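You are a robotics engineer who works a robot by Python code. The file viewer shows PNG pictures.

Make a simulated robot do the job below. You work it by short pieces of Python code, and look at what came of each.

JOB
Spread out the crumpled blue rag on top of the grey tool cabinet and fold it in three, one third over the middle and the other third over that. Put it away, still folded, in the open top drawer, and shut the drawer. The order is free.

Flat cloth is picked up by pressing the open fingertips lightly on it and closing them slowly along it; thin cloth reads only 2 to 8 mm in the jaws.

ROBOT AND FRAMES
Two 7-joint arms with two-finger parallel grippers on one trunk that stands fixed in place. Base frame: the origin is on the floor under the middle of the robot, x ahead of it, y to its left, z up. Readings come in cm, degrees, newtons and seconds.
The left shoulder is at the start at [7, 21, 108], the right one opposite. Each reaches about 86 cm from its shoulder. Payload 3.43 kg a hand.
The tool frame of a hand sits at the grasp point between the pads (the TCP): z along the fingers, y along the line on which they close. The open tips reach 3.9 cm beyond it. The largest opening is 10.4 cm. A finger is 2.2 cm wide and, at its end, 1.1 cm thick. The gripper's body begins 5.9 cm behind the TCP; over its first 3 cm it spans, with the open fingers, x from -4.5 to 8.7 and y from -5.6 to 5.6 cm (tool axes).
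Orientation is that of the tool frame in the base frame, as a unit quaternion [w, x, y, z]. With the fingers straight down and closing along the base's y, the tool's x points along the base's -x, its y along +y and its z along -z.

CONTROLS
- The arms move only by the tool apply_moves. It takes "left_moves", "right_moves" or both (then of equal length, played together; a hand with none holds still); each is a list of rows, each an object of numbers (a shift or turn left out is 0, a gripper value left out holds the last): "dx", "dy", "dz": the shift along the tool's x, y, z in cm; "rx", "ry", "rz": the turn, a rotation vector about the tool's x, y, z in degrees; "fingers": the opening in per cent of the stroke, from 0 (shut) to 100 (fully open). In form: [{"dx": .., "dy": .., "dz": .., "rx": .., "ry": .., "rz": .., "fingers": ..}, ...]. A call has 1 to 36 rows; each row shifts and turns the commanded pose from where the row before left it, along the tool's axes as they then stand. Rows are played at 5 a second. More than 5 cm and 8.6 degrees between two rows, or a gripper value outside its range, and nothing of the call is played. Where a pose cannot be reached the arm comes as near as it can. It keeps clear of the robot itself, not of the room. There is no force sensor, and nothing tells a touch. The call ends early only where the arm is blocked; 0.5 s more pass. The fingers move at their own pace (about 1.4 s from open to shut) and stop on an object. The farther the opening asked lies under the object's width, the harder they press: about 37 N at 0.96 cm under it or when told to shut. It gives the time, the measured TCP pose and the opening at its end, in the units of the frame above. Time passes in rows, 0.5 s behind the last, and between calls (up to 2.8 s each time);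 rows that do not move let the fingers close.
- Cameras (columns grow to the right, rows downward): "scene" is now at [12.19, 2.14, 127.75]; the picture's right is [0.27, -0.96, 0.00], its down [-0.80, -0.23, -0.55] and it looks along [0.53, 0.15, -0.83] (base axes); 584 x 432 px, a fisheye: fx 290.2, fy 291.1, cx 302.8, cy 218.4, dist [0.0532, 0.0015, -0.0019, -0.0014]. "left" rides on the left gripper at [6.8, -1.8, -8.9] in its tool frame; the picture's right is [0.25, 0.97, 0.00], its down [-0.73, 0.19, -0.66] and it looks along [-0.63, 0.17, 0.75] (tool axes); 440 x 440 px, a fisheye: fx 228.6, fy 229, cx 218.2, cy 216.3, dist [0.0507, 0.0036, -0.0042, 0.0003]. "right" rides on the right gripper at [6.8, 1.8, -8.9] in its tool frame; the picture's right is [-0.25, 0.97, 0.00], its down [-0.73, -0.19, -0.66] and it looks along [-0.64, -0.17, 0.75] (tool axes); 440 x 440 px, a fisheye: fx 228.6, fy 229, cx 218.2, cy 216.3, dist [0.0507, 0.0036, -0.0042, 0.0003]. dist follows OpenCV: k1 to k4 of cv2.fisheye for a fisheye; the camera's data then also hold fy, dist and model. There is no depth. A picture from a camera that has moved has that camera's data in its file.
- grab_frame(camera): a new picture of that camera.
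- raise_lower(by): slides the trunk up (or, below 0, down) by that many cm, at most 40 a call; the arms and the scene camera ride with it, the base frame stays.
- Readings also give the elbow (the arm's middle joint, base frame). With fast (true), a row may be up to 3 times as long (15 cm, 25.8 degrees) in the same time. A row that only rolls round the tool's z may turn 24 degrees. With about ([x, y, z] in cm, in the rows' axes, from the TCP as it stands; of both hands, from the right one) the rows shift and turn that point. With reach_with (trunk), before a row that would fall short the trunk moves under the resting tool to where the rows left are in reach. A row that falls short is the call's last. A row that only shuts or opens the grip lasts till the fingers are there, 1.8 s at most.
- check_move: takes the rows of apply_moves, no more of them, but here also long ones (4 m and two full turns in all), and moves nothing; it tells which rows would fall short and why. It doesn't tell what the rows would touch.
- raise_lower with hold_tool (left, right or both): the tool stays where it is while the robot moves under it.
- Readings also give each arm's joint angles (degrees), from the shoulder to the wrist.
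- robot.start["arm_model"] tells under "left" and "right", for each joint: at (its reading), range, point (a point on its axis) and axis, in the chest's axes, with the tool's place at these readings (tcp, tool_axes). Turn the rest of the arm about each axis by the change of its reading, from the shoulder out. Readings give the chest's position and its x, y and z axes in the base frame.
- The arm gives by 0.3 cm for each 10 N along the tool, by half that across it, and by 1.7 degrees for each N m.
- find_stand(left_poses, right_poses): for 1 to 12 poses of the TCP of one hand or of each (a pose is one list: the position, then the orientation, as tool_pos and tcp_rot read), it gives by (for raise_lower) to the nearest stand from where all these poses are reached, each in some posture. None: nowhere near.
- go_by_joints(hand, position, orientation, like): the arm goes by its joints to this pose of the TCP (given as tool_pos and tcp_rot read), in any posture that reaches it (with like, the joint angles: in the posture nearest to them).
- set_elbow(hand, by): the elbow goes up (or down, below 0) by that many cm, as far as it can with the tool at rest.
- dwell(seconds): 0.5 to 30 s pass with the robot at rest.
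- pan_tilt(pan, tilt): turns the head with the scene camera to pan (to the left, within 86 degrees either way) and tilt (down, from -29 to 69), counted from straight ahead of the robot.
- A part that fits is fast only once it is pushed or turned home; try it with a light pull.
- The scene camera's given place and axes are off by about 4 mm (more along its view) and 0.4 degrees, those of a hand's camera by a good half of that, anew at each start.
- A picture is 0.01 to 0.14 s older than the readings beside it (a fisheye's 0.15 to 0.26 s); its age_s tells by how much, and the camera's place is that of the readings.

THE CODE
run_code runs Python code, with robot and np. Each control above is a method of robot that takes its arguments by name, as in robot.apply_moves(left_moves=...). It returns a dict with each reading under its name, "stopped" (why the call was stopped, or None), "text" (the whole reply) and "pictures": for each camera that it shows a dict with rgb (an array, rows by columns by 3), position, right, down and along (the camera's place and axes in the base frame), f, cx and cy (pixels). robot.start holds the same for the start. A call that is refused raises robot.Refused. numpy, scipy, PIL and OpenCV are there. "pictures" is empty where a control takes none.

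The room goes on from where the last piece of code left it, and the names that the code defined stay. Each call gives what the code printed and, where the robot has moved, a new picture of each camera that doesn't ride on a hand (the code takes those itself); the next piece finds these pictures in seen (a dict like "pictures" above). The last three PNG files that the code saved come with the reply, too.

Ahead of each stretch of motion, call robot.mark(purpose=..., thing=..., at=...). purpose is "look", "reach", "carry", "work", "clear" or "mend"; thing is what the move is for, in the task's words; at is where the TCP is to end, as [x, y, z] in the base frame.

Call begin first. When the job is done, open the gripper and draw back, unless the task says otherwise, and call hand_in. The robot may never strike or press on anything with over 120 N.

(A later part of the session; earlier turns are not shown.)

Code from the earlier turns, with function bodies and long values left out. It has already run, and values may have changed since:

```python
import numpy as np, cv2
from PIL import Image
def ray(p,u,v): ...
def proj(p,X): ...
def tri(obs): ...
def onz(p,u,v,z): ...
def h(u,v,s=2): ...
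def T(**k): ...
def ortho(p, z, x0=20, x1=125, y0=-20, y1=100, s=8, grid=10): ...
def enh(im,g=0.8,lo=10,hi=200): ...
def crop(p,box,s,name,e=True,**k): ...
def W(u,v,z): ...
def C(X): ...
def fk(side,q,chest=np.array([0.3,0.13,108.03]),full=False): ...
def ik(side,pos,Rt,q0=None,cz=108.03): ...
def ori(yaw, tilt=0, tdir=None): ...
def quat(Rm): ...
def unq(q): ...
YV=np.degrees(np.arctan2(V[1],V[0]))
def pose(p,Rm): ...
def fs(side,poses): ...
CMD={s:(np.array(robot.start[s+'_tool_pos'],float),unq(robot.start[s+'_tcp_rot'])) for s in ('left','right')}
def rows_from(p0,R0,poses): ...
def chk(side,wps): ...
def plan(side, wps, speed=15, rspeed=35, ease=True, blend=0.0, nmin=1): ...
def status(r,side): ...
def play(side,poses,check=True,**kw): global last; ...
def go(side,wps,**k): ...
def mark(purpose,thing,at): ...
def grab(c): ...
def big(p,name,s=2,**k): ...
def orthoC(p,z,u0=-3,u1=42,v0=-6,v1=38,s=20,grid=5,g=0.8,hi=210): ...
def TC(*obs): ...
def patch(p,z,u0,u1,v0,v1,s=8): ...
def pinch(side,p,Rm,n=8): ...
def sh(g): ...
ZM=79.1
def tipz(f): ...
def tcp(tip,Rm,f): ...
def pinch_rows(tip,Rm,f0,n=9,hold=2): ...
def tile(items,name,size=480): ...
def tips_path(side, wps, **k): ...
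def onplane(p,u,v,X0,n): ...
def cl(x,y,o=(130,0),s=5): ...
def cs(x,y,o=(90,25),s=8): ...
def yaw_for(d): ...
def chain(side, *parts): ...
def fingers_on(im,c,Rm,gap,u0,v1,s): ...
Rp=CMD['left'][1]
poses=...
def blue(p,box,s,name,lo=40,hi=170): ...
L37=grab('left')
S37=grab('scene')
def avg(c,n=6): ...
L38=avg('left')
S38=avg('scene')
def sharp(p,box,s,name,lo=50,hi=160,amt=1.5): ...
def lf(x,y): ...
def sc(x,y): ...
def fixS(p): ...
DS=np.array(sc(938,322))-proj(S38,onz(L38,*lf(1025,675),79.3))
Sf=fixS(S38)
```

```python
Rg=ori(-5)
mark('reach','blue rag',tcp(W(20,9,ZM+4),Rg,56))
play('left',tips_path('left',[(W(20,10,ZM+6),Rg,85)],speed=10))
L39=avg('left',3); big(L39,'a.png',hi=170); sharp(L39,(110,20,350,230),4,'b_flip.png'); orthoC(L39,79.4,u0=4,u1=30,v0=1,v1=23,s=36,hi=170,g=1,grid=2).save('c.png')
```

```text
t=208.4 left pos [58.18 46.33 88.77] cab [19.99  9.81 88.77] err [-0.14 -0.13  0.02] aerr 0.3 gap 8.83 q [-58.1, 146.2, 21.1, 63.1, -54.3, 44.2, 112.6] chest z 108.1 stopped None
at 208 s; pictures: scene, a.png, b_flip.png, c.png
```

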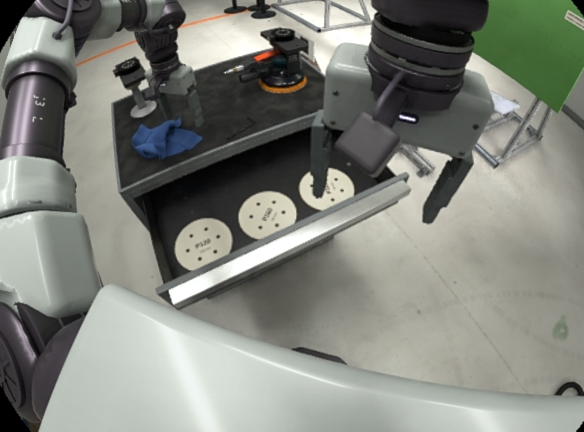

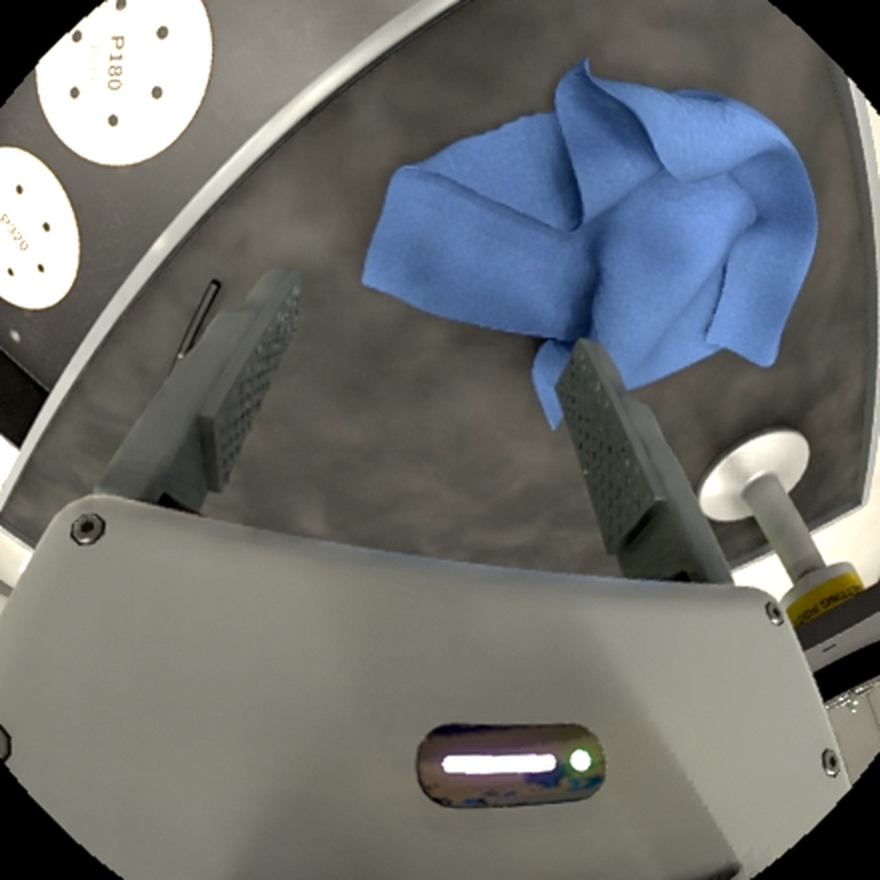

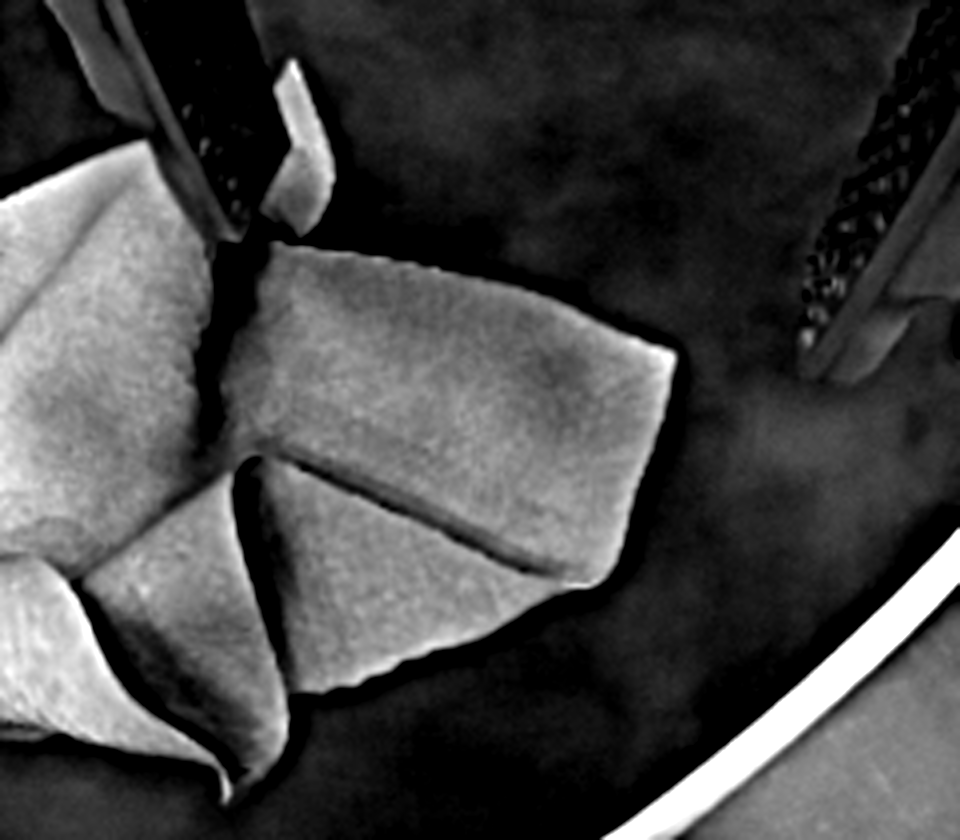

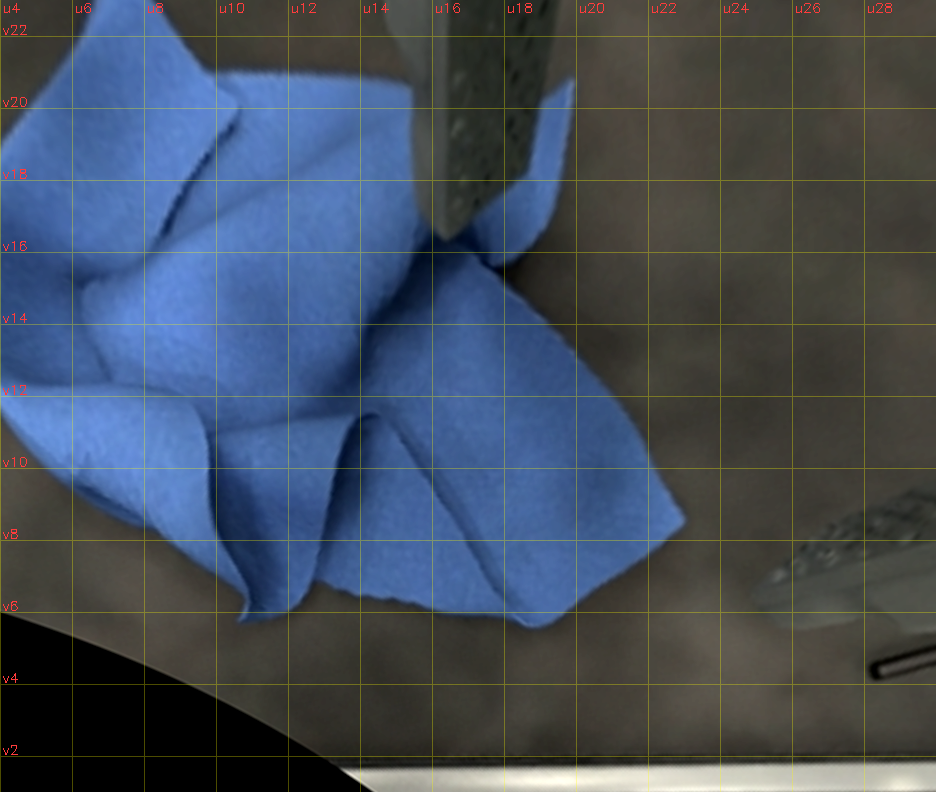

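```python
Rg=ori(YV-8,16,YV-8); c=(17.6,19.0)
wp=[(W(*c,ZM+5),Rg,58)]
print(chk('left',[(tcp(*wp[0]),Rg),(tcp(W(*c,ZM),Rg,0),Rg),(tcp(W(25,22,81),ori(YV-8,28,25),0),ori(YV-8,28,25))]))
print(fs('left',[pose(tcp(W(*c,ZM),Rg,0),Rg),pose(tcp(W(25,22,81),ori(YV-8,28,25),0),ori(YV-8,28,25))]))
```

```text
left hand would fall short: row 3 (row 3: joint 1, 2, 7 at its end (1 is at the shoulder); short by 6.0 cm and 9.0 degrees; another posture of the arm reaches the last pose; with reach_with the robot looks for a place from which the rows are in reach)
-10.0
at 208 s; pictures: scene
```

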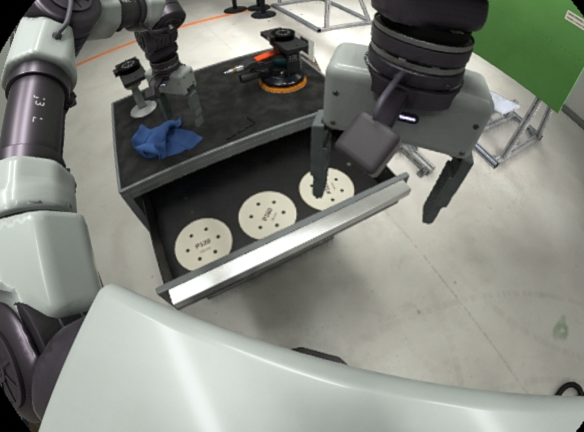

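```python
mark('reach','blue rag',tcp(W(*c,ZM),Rg,0))
r=robot.raise_lower(by=-10,hold_tool='left'); last=r; status(r,'left'); print(r['right_tool_pos'],r['left_elbow'])
CMD['right']=(np.array(r['right_tool_pos'],float),CMD['right'][1])
for yw,tl in ((36,28),(20,28),(10,28)):
    Rq=ori(yw,tl,25); print(yw,chk('left',[(tcp(*wp[0]),Rg),(tcp(W(*c,ZM),Rg,0),Rg),(tcp(W(25,21,81),Rq,0),Rq)]))
play('left',tips_path('left',wp,speed=10))
L40=avg('left',3); big(L40,'a.png',hi=170); fingers_on(orthoC(L40,79.4,u0=6,u1=28,v0=8,v1=27,s=42,hi=170,g=1,grid=2),c,Rg,6,6,27,42).save('c.png')
```

```text
t=209.9 left pos [58.35 46.43 88.97] cab [20.04 10.   88.97] err [ 0.03 -0.03  0.22] aerr 0.2 gap 8.83 q [-61.1, 146.1, 38.4, 47.7, -81.1, 40.0, 91.1] chest z 102.86 stopped None
[30.94, 0.2, 102.96] [35.23, 38.93, 115.64]
36 every row is in reach
20 every row is in reach
10 every row is in reach
t=212.5 left pos [62.5  53.97 87.17] cab [17.54 18.23 87.17] err [0.12 0.03 0.  ] aerr 0.1 gap 6.03 q [-63.6, 140.1, 40.4, 47.0, -66.5, 25.5, 135.0] chest z 103.24 stopped None
at 213 s; pictures: scene, a.png, c.png
```

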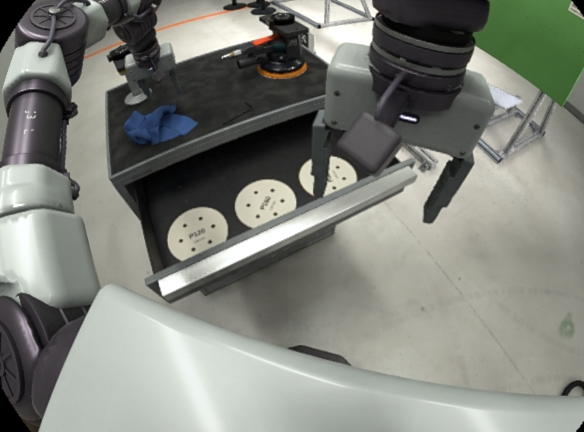

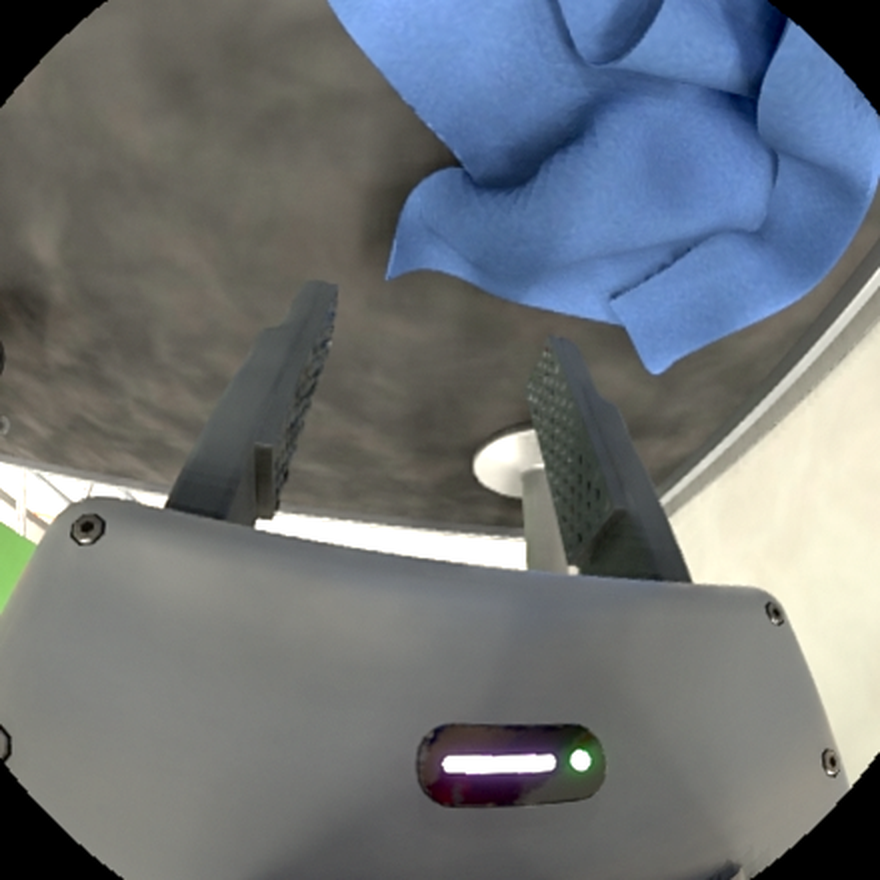

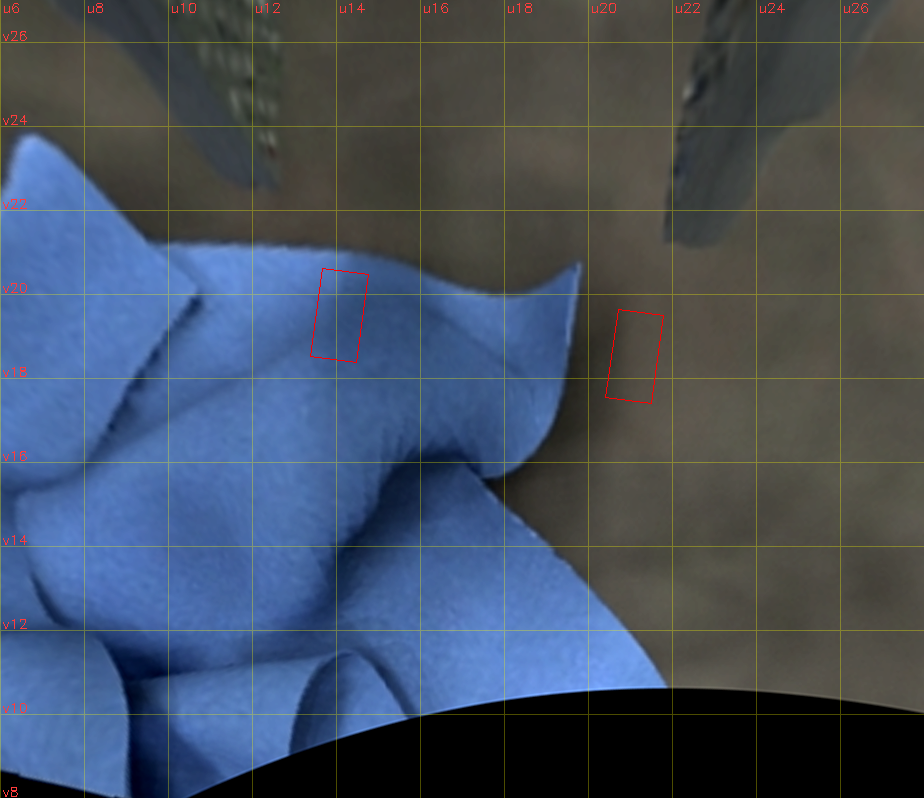

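```python
c=(18.1,18.6); tip=W(*c,ZM+0.35)
play('left',tips_path('left',[(W(*c,ZM+2.5),Rg,53),(tip,Rg,53)],speed=5)+pinch_rows(tip,Rg,53,n=7,hold=1))
L41=grab('left'); big(L41,'a.png',hi=170)
```

```text
t=215.7 left pos [62.63 53.41 81.82] cab [18.03 17.94 81.82] err [-0.03 -0.05  0.25] aerr 0.1 gap 0.24 q [-66.9, 138.6, 37.4, 53.3, -57.5, 23.1, 142.7] chest z 103.24 stopped None
at 216 s; pictures: scene, a.png
```

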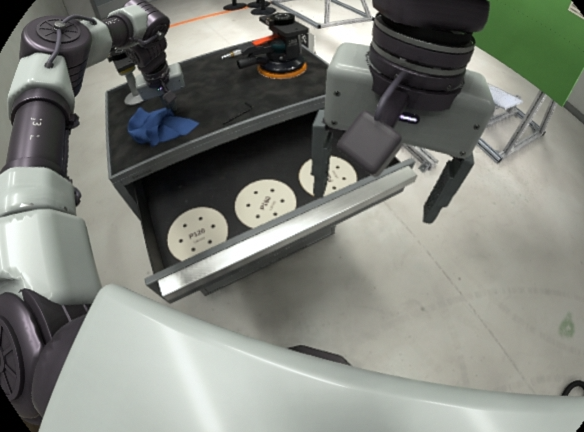

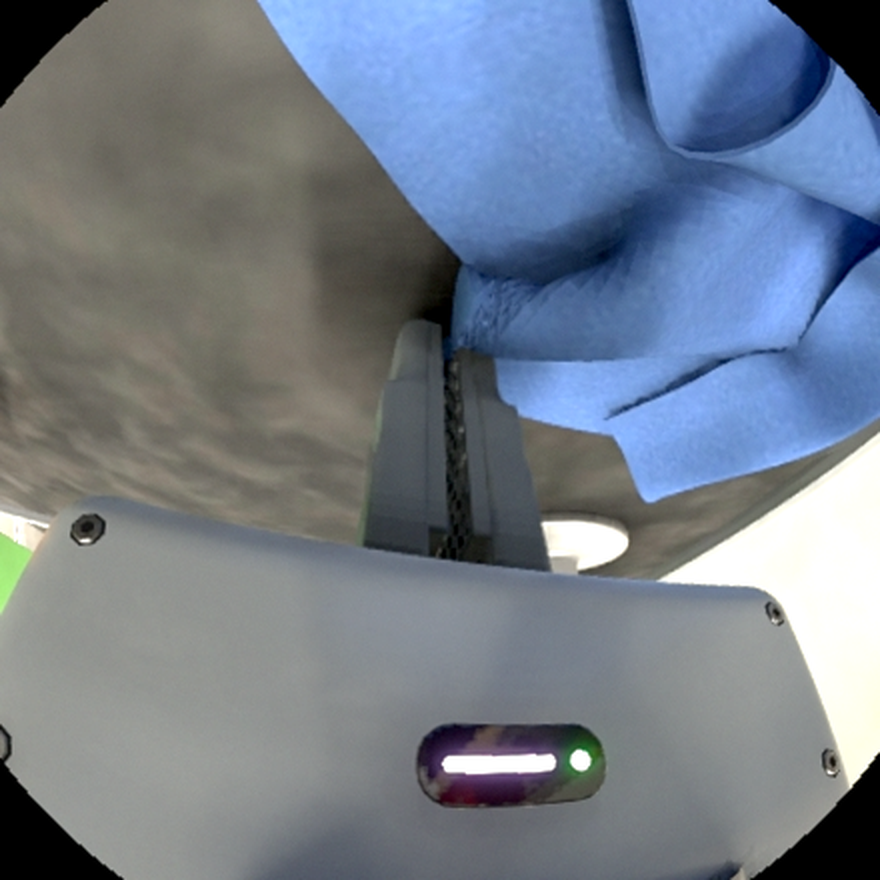

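```python
Rq=ori(25,28,25)
wp=[(W(19.5,19.5,80.8),ori(34,19,34),0),(W(24.5,22.5,81),Rq,0)]
print(chk('left',[(tcp(*w),w[1]) for w in wp]))
mark('work','blue rag',tcp(*wp[-1]))
play('left',tips_path('left',wp,speed=6,blend=1))
L42=grab('left'); S42=grab('scene'); big(L42,'a.png',hi=170); crop(S42,(110,70,230,170),8,'b.png',lo=0,hi=150,g=0.9)
```

```text
every row is in reach
t=217.9 left pos [69.37 51.44 83.03] cab [24.15 21.39 83.03] err [-0.1  -0.09  0.08] aerr 0.2 gap 0.24 q [-65.6, 143.5, 27.9, 54.9, -38.5, 20.2, 145.4] chest z 102.97 stopped None
at 218 s; pictures: scene, a.png, b.png
```

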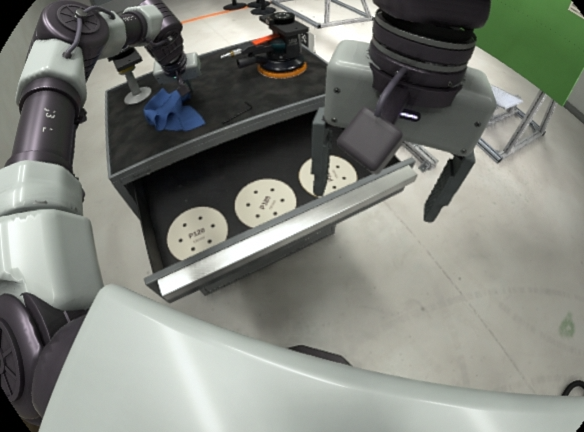

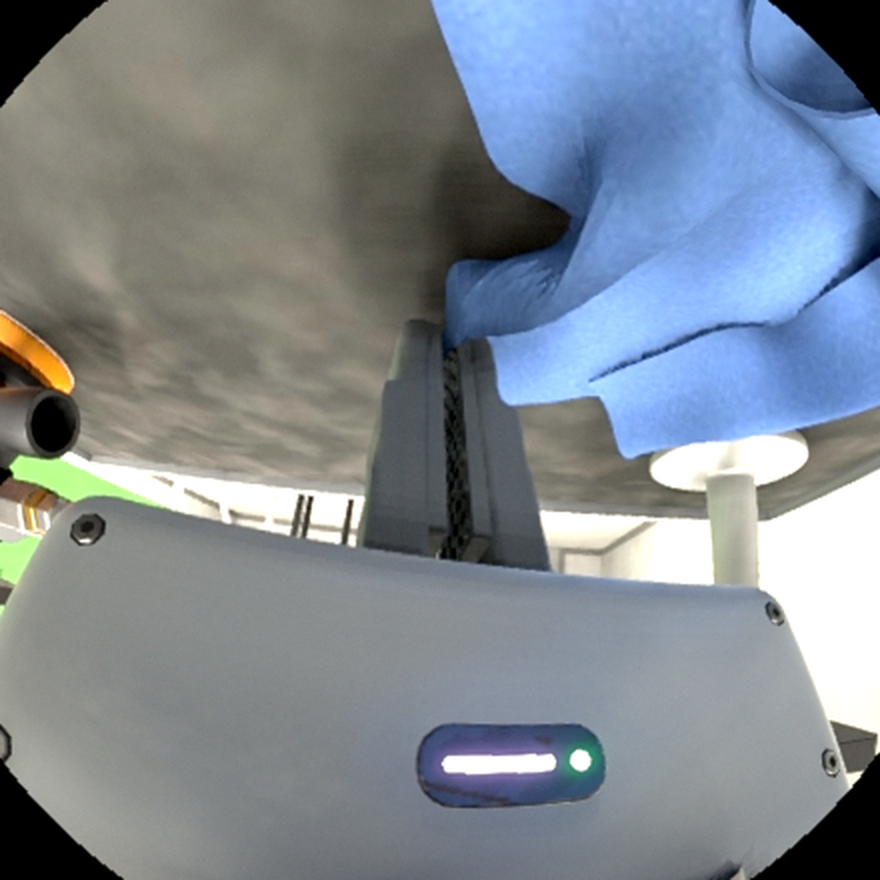

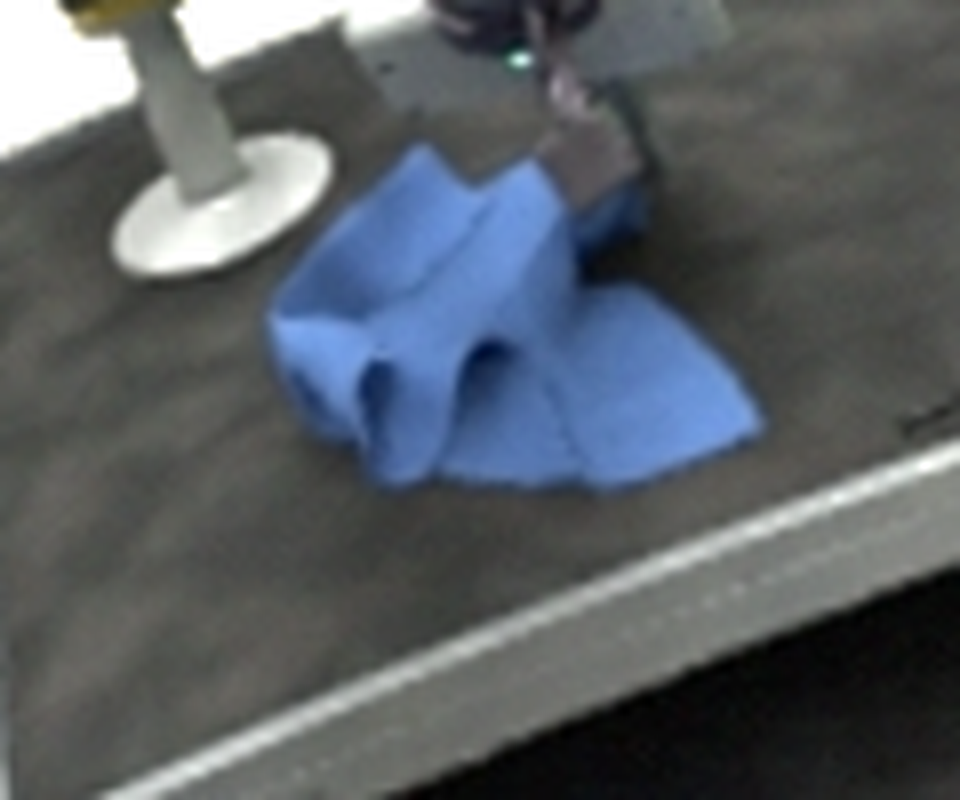

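```python
mark('clear','blue rag',W(17,11,94))
poses=chain('left',lambda:[(tcp(W(24.5+0.5*(i+1),22.5,81),Rq,f),Rq,f) for i,f in enumerate((14,28,42))],
  lambda:plan('left',[(W(25,19.5,89.5),ori(25,22,25),60),(W(17.5,12,94),ori(25,2,25),100)],speed=13,rspeed=38,blend=3))
play('left',poses)
def look(name='',z=79.5,u0=-2,u1=32,v0=-1,v1=29,s=28):
    Lp=avg('left',3); Sp=avg('scene',3)
    big(Lp,'a.png',hi=170); crop(Sp,(105,75,235,175),7,'b.png',lo=0,hi=150,g=0.9)
    im=np.array(orthoC(Lp,z,u0=u0,u1=u1,v0=v0,v1=v1,s=s,hi=170,g=1)).astype(np.float32)
    im=im+1.0*(cv2.GaussianBlur(im,(0,0),1.5)-cv2.GaussianBlur(im,(0,0),9))
    Image.fromarray(np.clip(im,0,255).astype(np.uint8)).save('c.png')
    return Lp,Sp
L43,S43=look()
```

```text
NOT PLAYED: left hand would fall short: row 8, 10, 12 (row 8: joint 1, 2 at its end (1 is at the shoulder); short by 1.1 cm and 2.0 degrees; another posture of the arm reaches the last pose; with reach_with the robot looks for a place from which the rows are in reach)
at 218 s; pictures: scene, a.png, b.png, c.png
```

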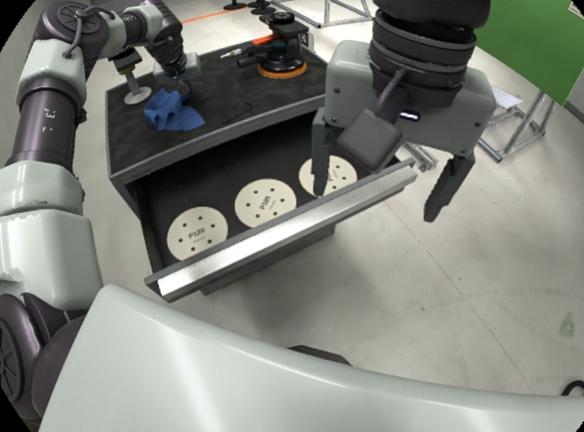

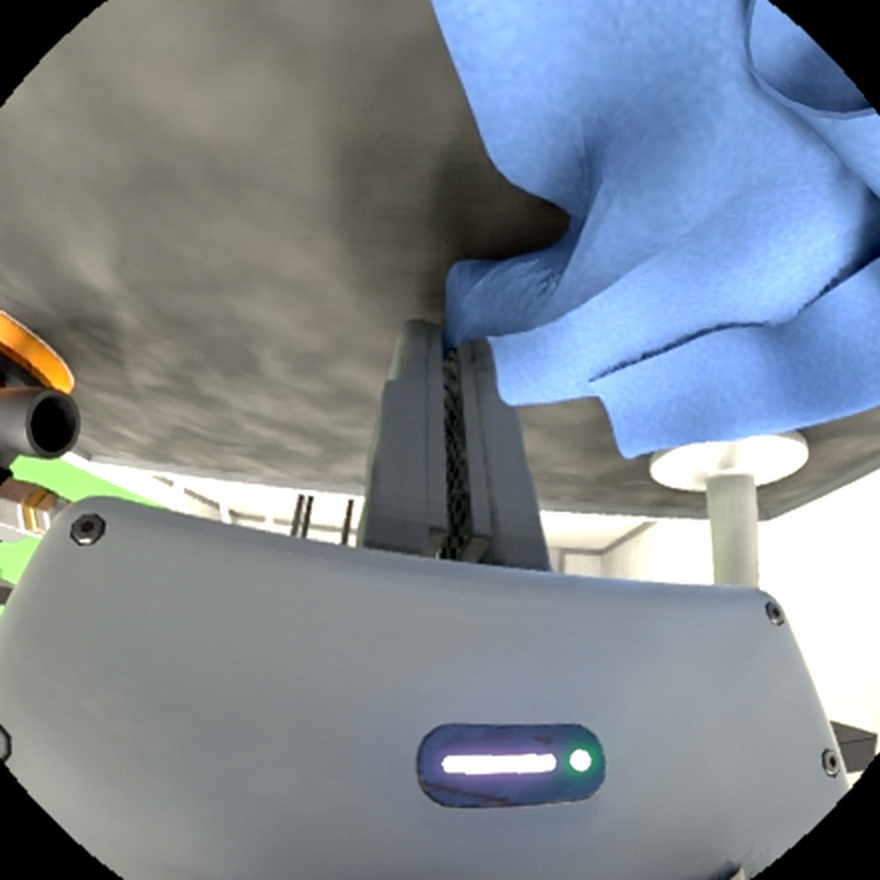

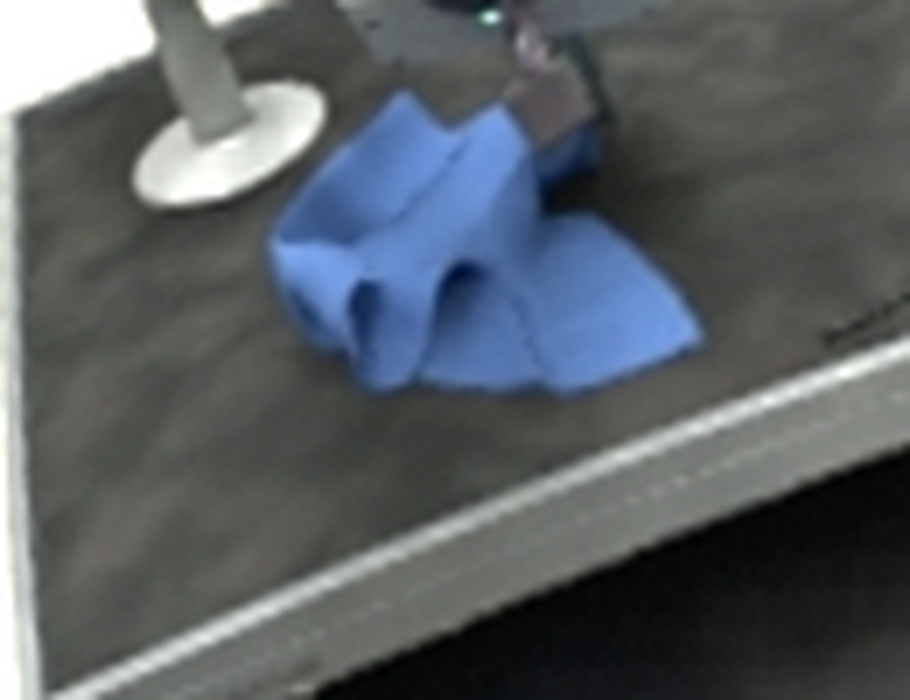

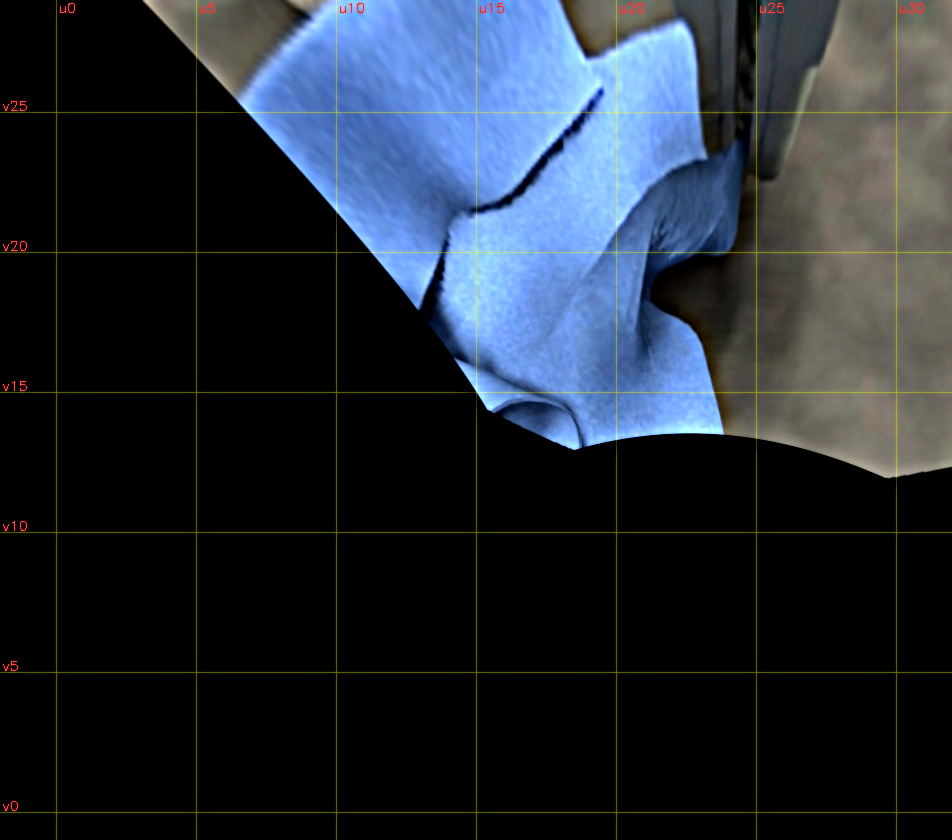

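```python
poses=chain('left',lambda:[(tcp(W(24.5+0.3*(i+1),22.5,81),Rq,f),Rq,f) for i,f in enumerate((14,28,42))],
  lambda:plan('left',[(W(24.5,18,88.5),ori(22,28,25),60),(W(17,11.5,94),ori(20,6,25),100)],speed=13,rspeed=38,blend=3))
if play('left',poses): L43,S43=look()
```

```text
t=220.7 left pos [57.15 49.7  94.04] cab [16.86 11.42 94.04] err [-0.15  0.05  0.04] aerr 0.2 gap 10.38 q [-45.6, 146.0, 16.5, 61.9, -60.9, 47.3, 130.0] chest z 102.97 stopped None
at 221 s; pictures: scene, a.png, b.png, c.png
```

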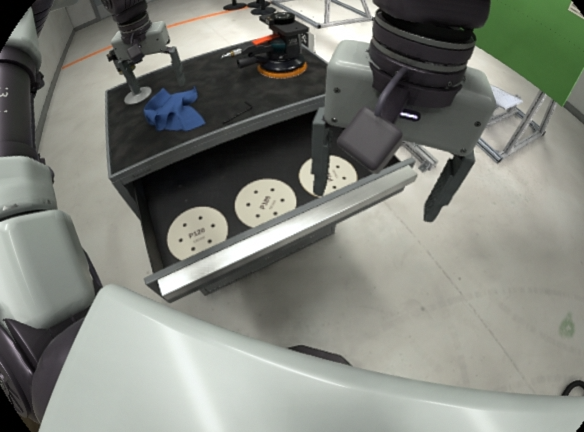

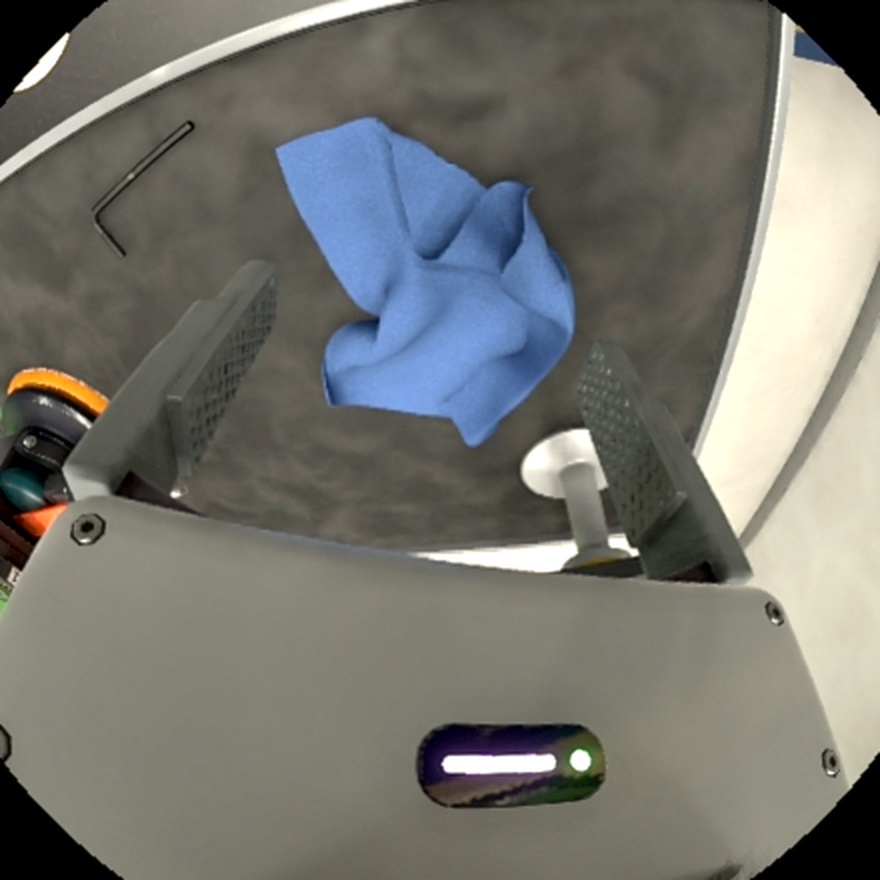

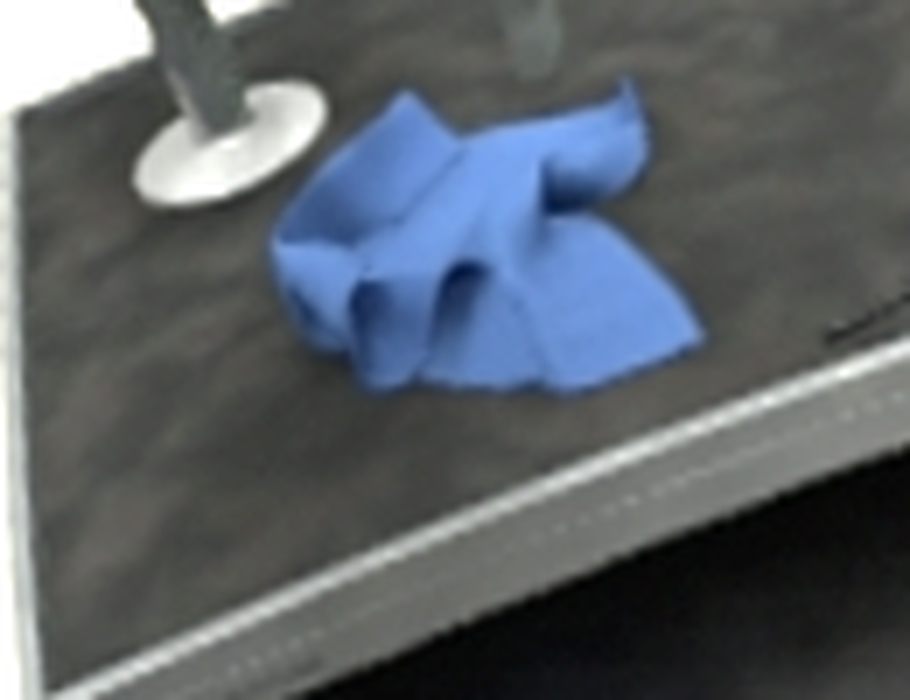

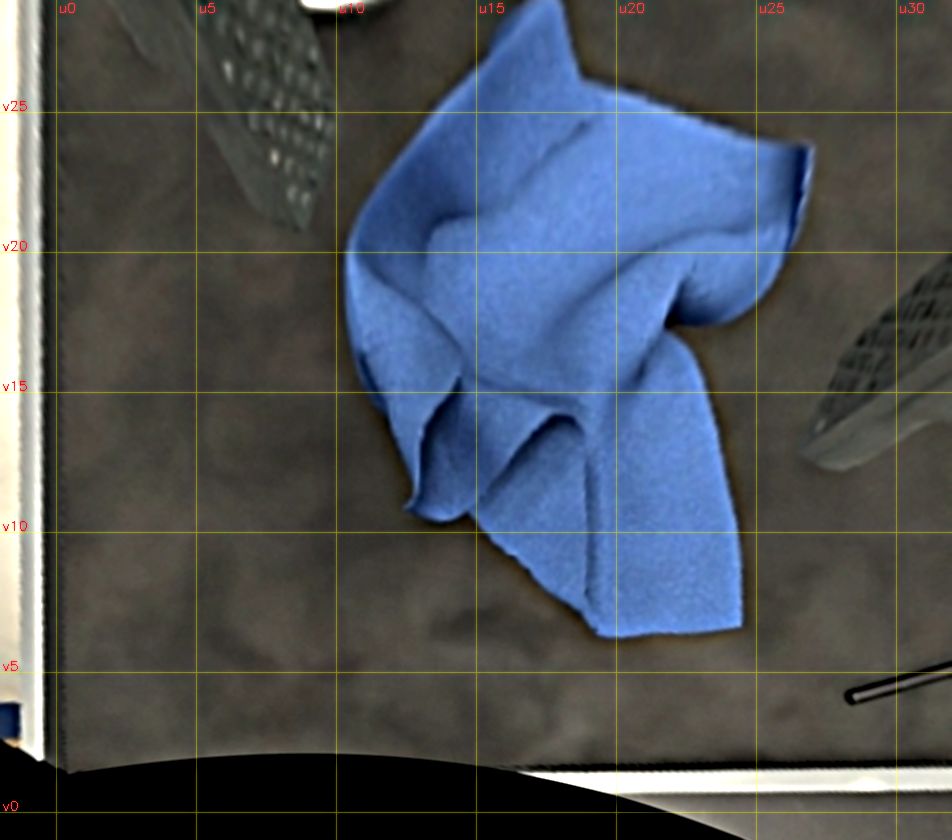

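```python
Rg=ori(0); c=(12.9,10.9)
mark('reach','blue rag',tcp(W(*c,ZM+0.2),Rg,0))
play('left',tips_path('left',[(W(*c,ZM+4.5),Rg,56)],speed=10))
L44=avg('left',3); big(L44,'a.png',hi=170); fingers_on(orthoC(L44,79.6,u0=4,u1=26,v0=3,v1=22,s=42,hi=170,g=1,grid=2),c,Rg,5.8,4,22,42).save('c.png')
```

```text
t=222.6 left pos [53.79 52.17 86.88] cab [12.75 10.74 86.88] err [-0.22 -0.    0.13] aerr 0.3 gap 5.81 q [-49.1, 141.5, 11.4, 66.8, -53.0, 46.7, 112.5] chest z 102.93 stopped None
at 223 s; pictures: scene, a.png, c.png
```

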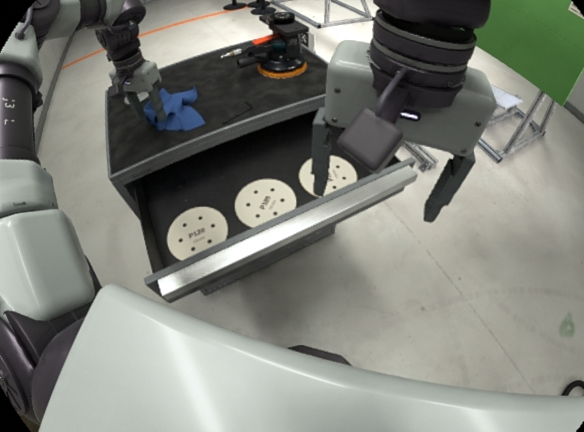

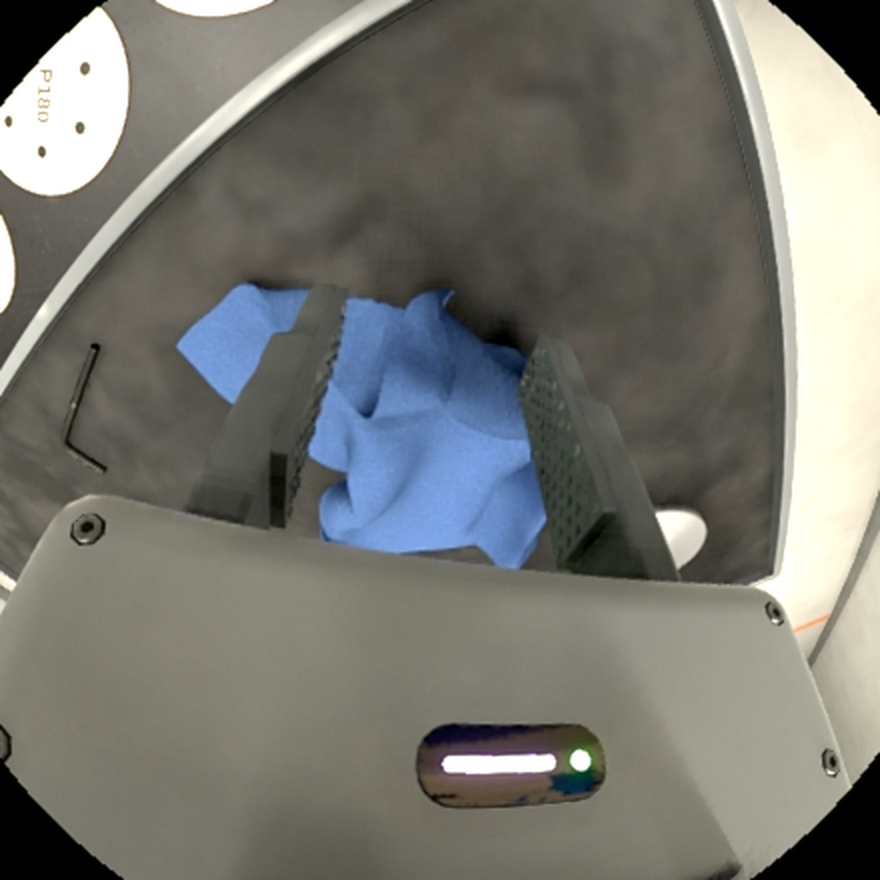

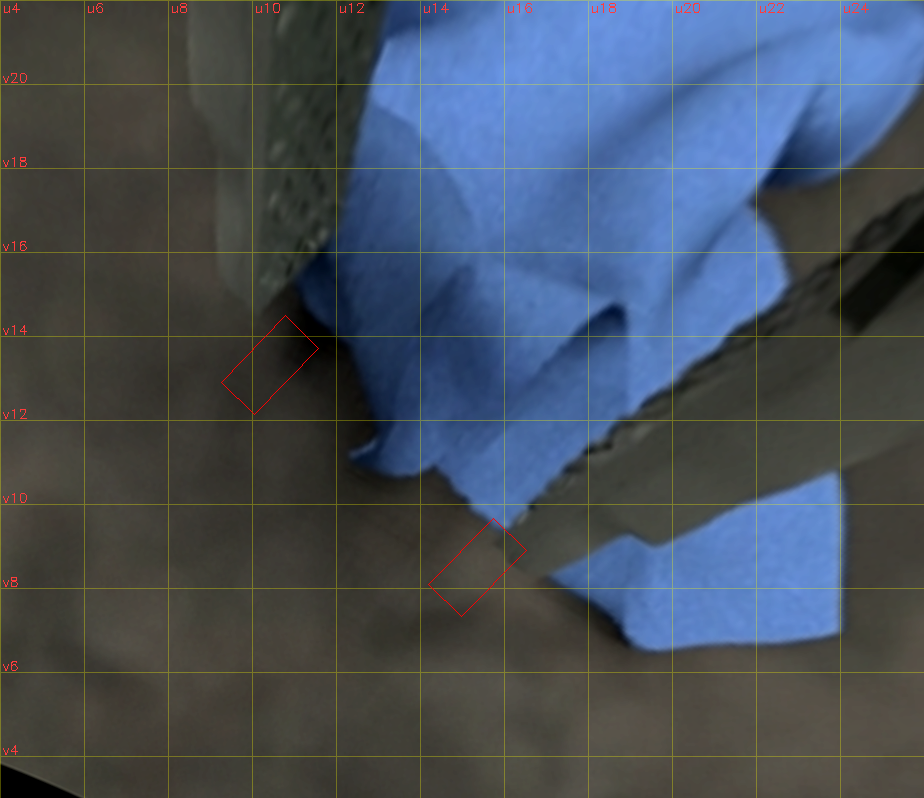

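```python
c=(13.1,11.15); tip=W(*c,ZM+0.2)
play('left',tips_path('left',[(W(*c,ZM+2.5),Rg,52),(tip,Rg,52)],speed=5)+pinch_rows(tip,Rg,52,n=6,hold=1))
L45=grab('left'); big(L45,'a.png',hi=170)
```

```text
t=225.5 left pos [54.22 52.11 81.7 ] cab [13.09 11.01 81.7 ] err [-0.11 -0.09  0.19] aerr 0.5 gap 0.21 q [-55.5, 139.5, 14.5, 66.9, -49.3, 41.9, 115.0] chest z 102.93 stopped None
at 226 s; pictures: scene, a.png
```

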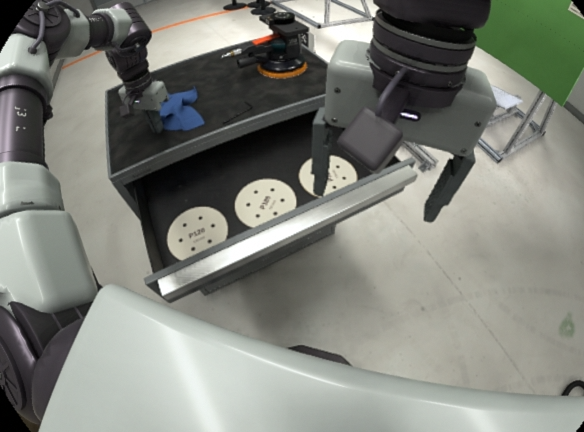

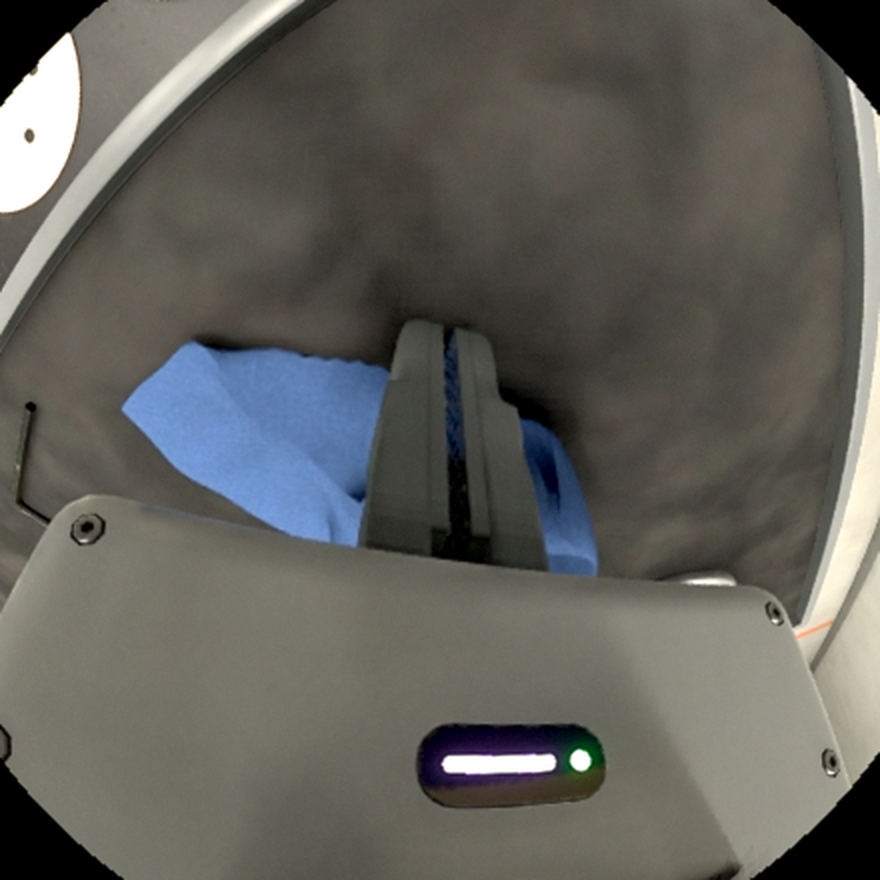

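```python
wp=[(W(11.5,9.8,82),Rg,0),(W(8,7,82.5),Rg,0),(W(4.5,4.8,81),Rg,0)]
mark('work','blue rag',tcp(*wp[-1]))
play('left',tips_path('left',wp,speed=6,blend=1))
L46=grab('left'); S46=grab('scene'); big(L46,'a.png',hi=170); crop(S46,(100,75,230,175),7,'b.png',lo=0,hi=150,g=0.9)
```

```text
t=228.6 left pos [43.6  53.83 83.22] cab [ 4.45  4.6  83.22] err [-0.18 -0.1   0.01] aerr 0.3 gap 0.15 q [-33.5, 126.7, 6.3, 90.2, -56.9, 29.7, 112.6] chest z 102.93 stopped None
at 229 s; pictures: scene, a.png, b.png
```

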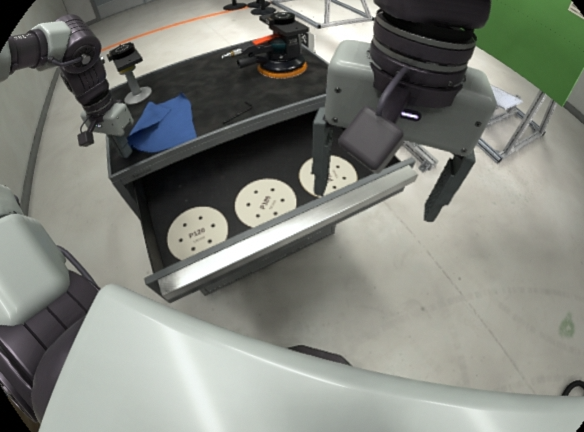

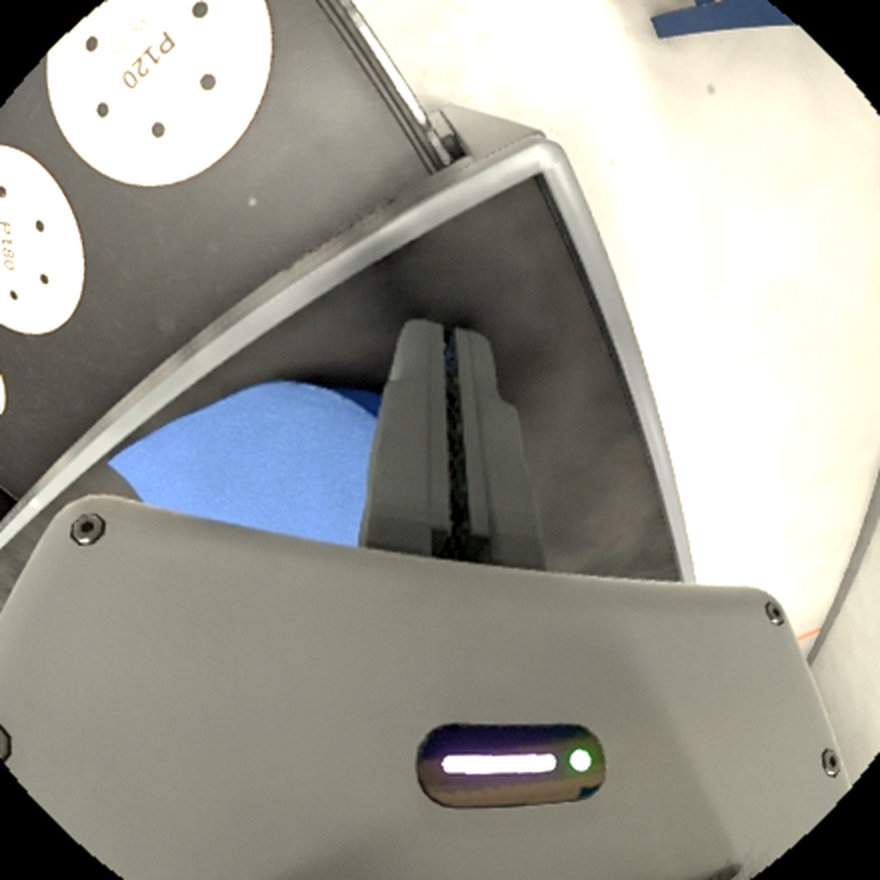

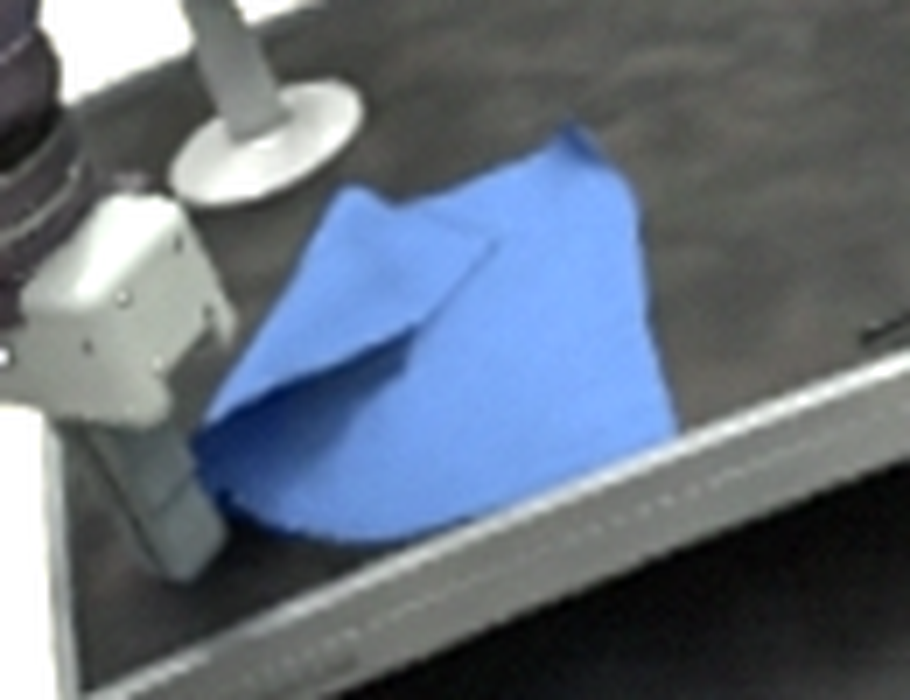

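```python
mark('clear','blue rag',W(12,10,94))
poses=chain('left',lambda:[(tcp(W(4.5,4.8,81+0.2*(i+1)),Rg,f),Rg,f) for i,f in enumerate((14,28,42))],
  lambda:plan('left',[(W(4.5,4.5,89),ori(5),60),(W(12,10,94),ori(25),100)],speed=13,rspeed=38,blend=3))
if play('left',poses): L47,S47=look()
```

```text
t=231.3 left pos [52.65 51.98 94.01] cab [12.09  9.79 94.01] err [-0.09 -0.21  0.01] aerr 0.2 gap 10.38 q [-43.1, 144.2, 10.9, 63.0, -64.5, 52.6, 128.1] chest z 102.92 stopped None
at 231 s; pictures: scene, a.png, b.png, c.png
```

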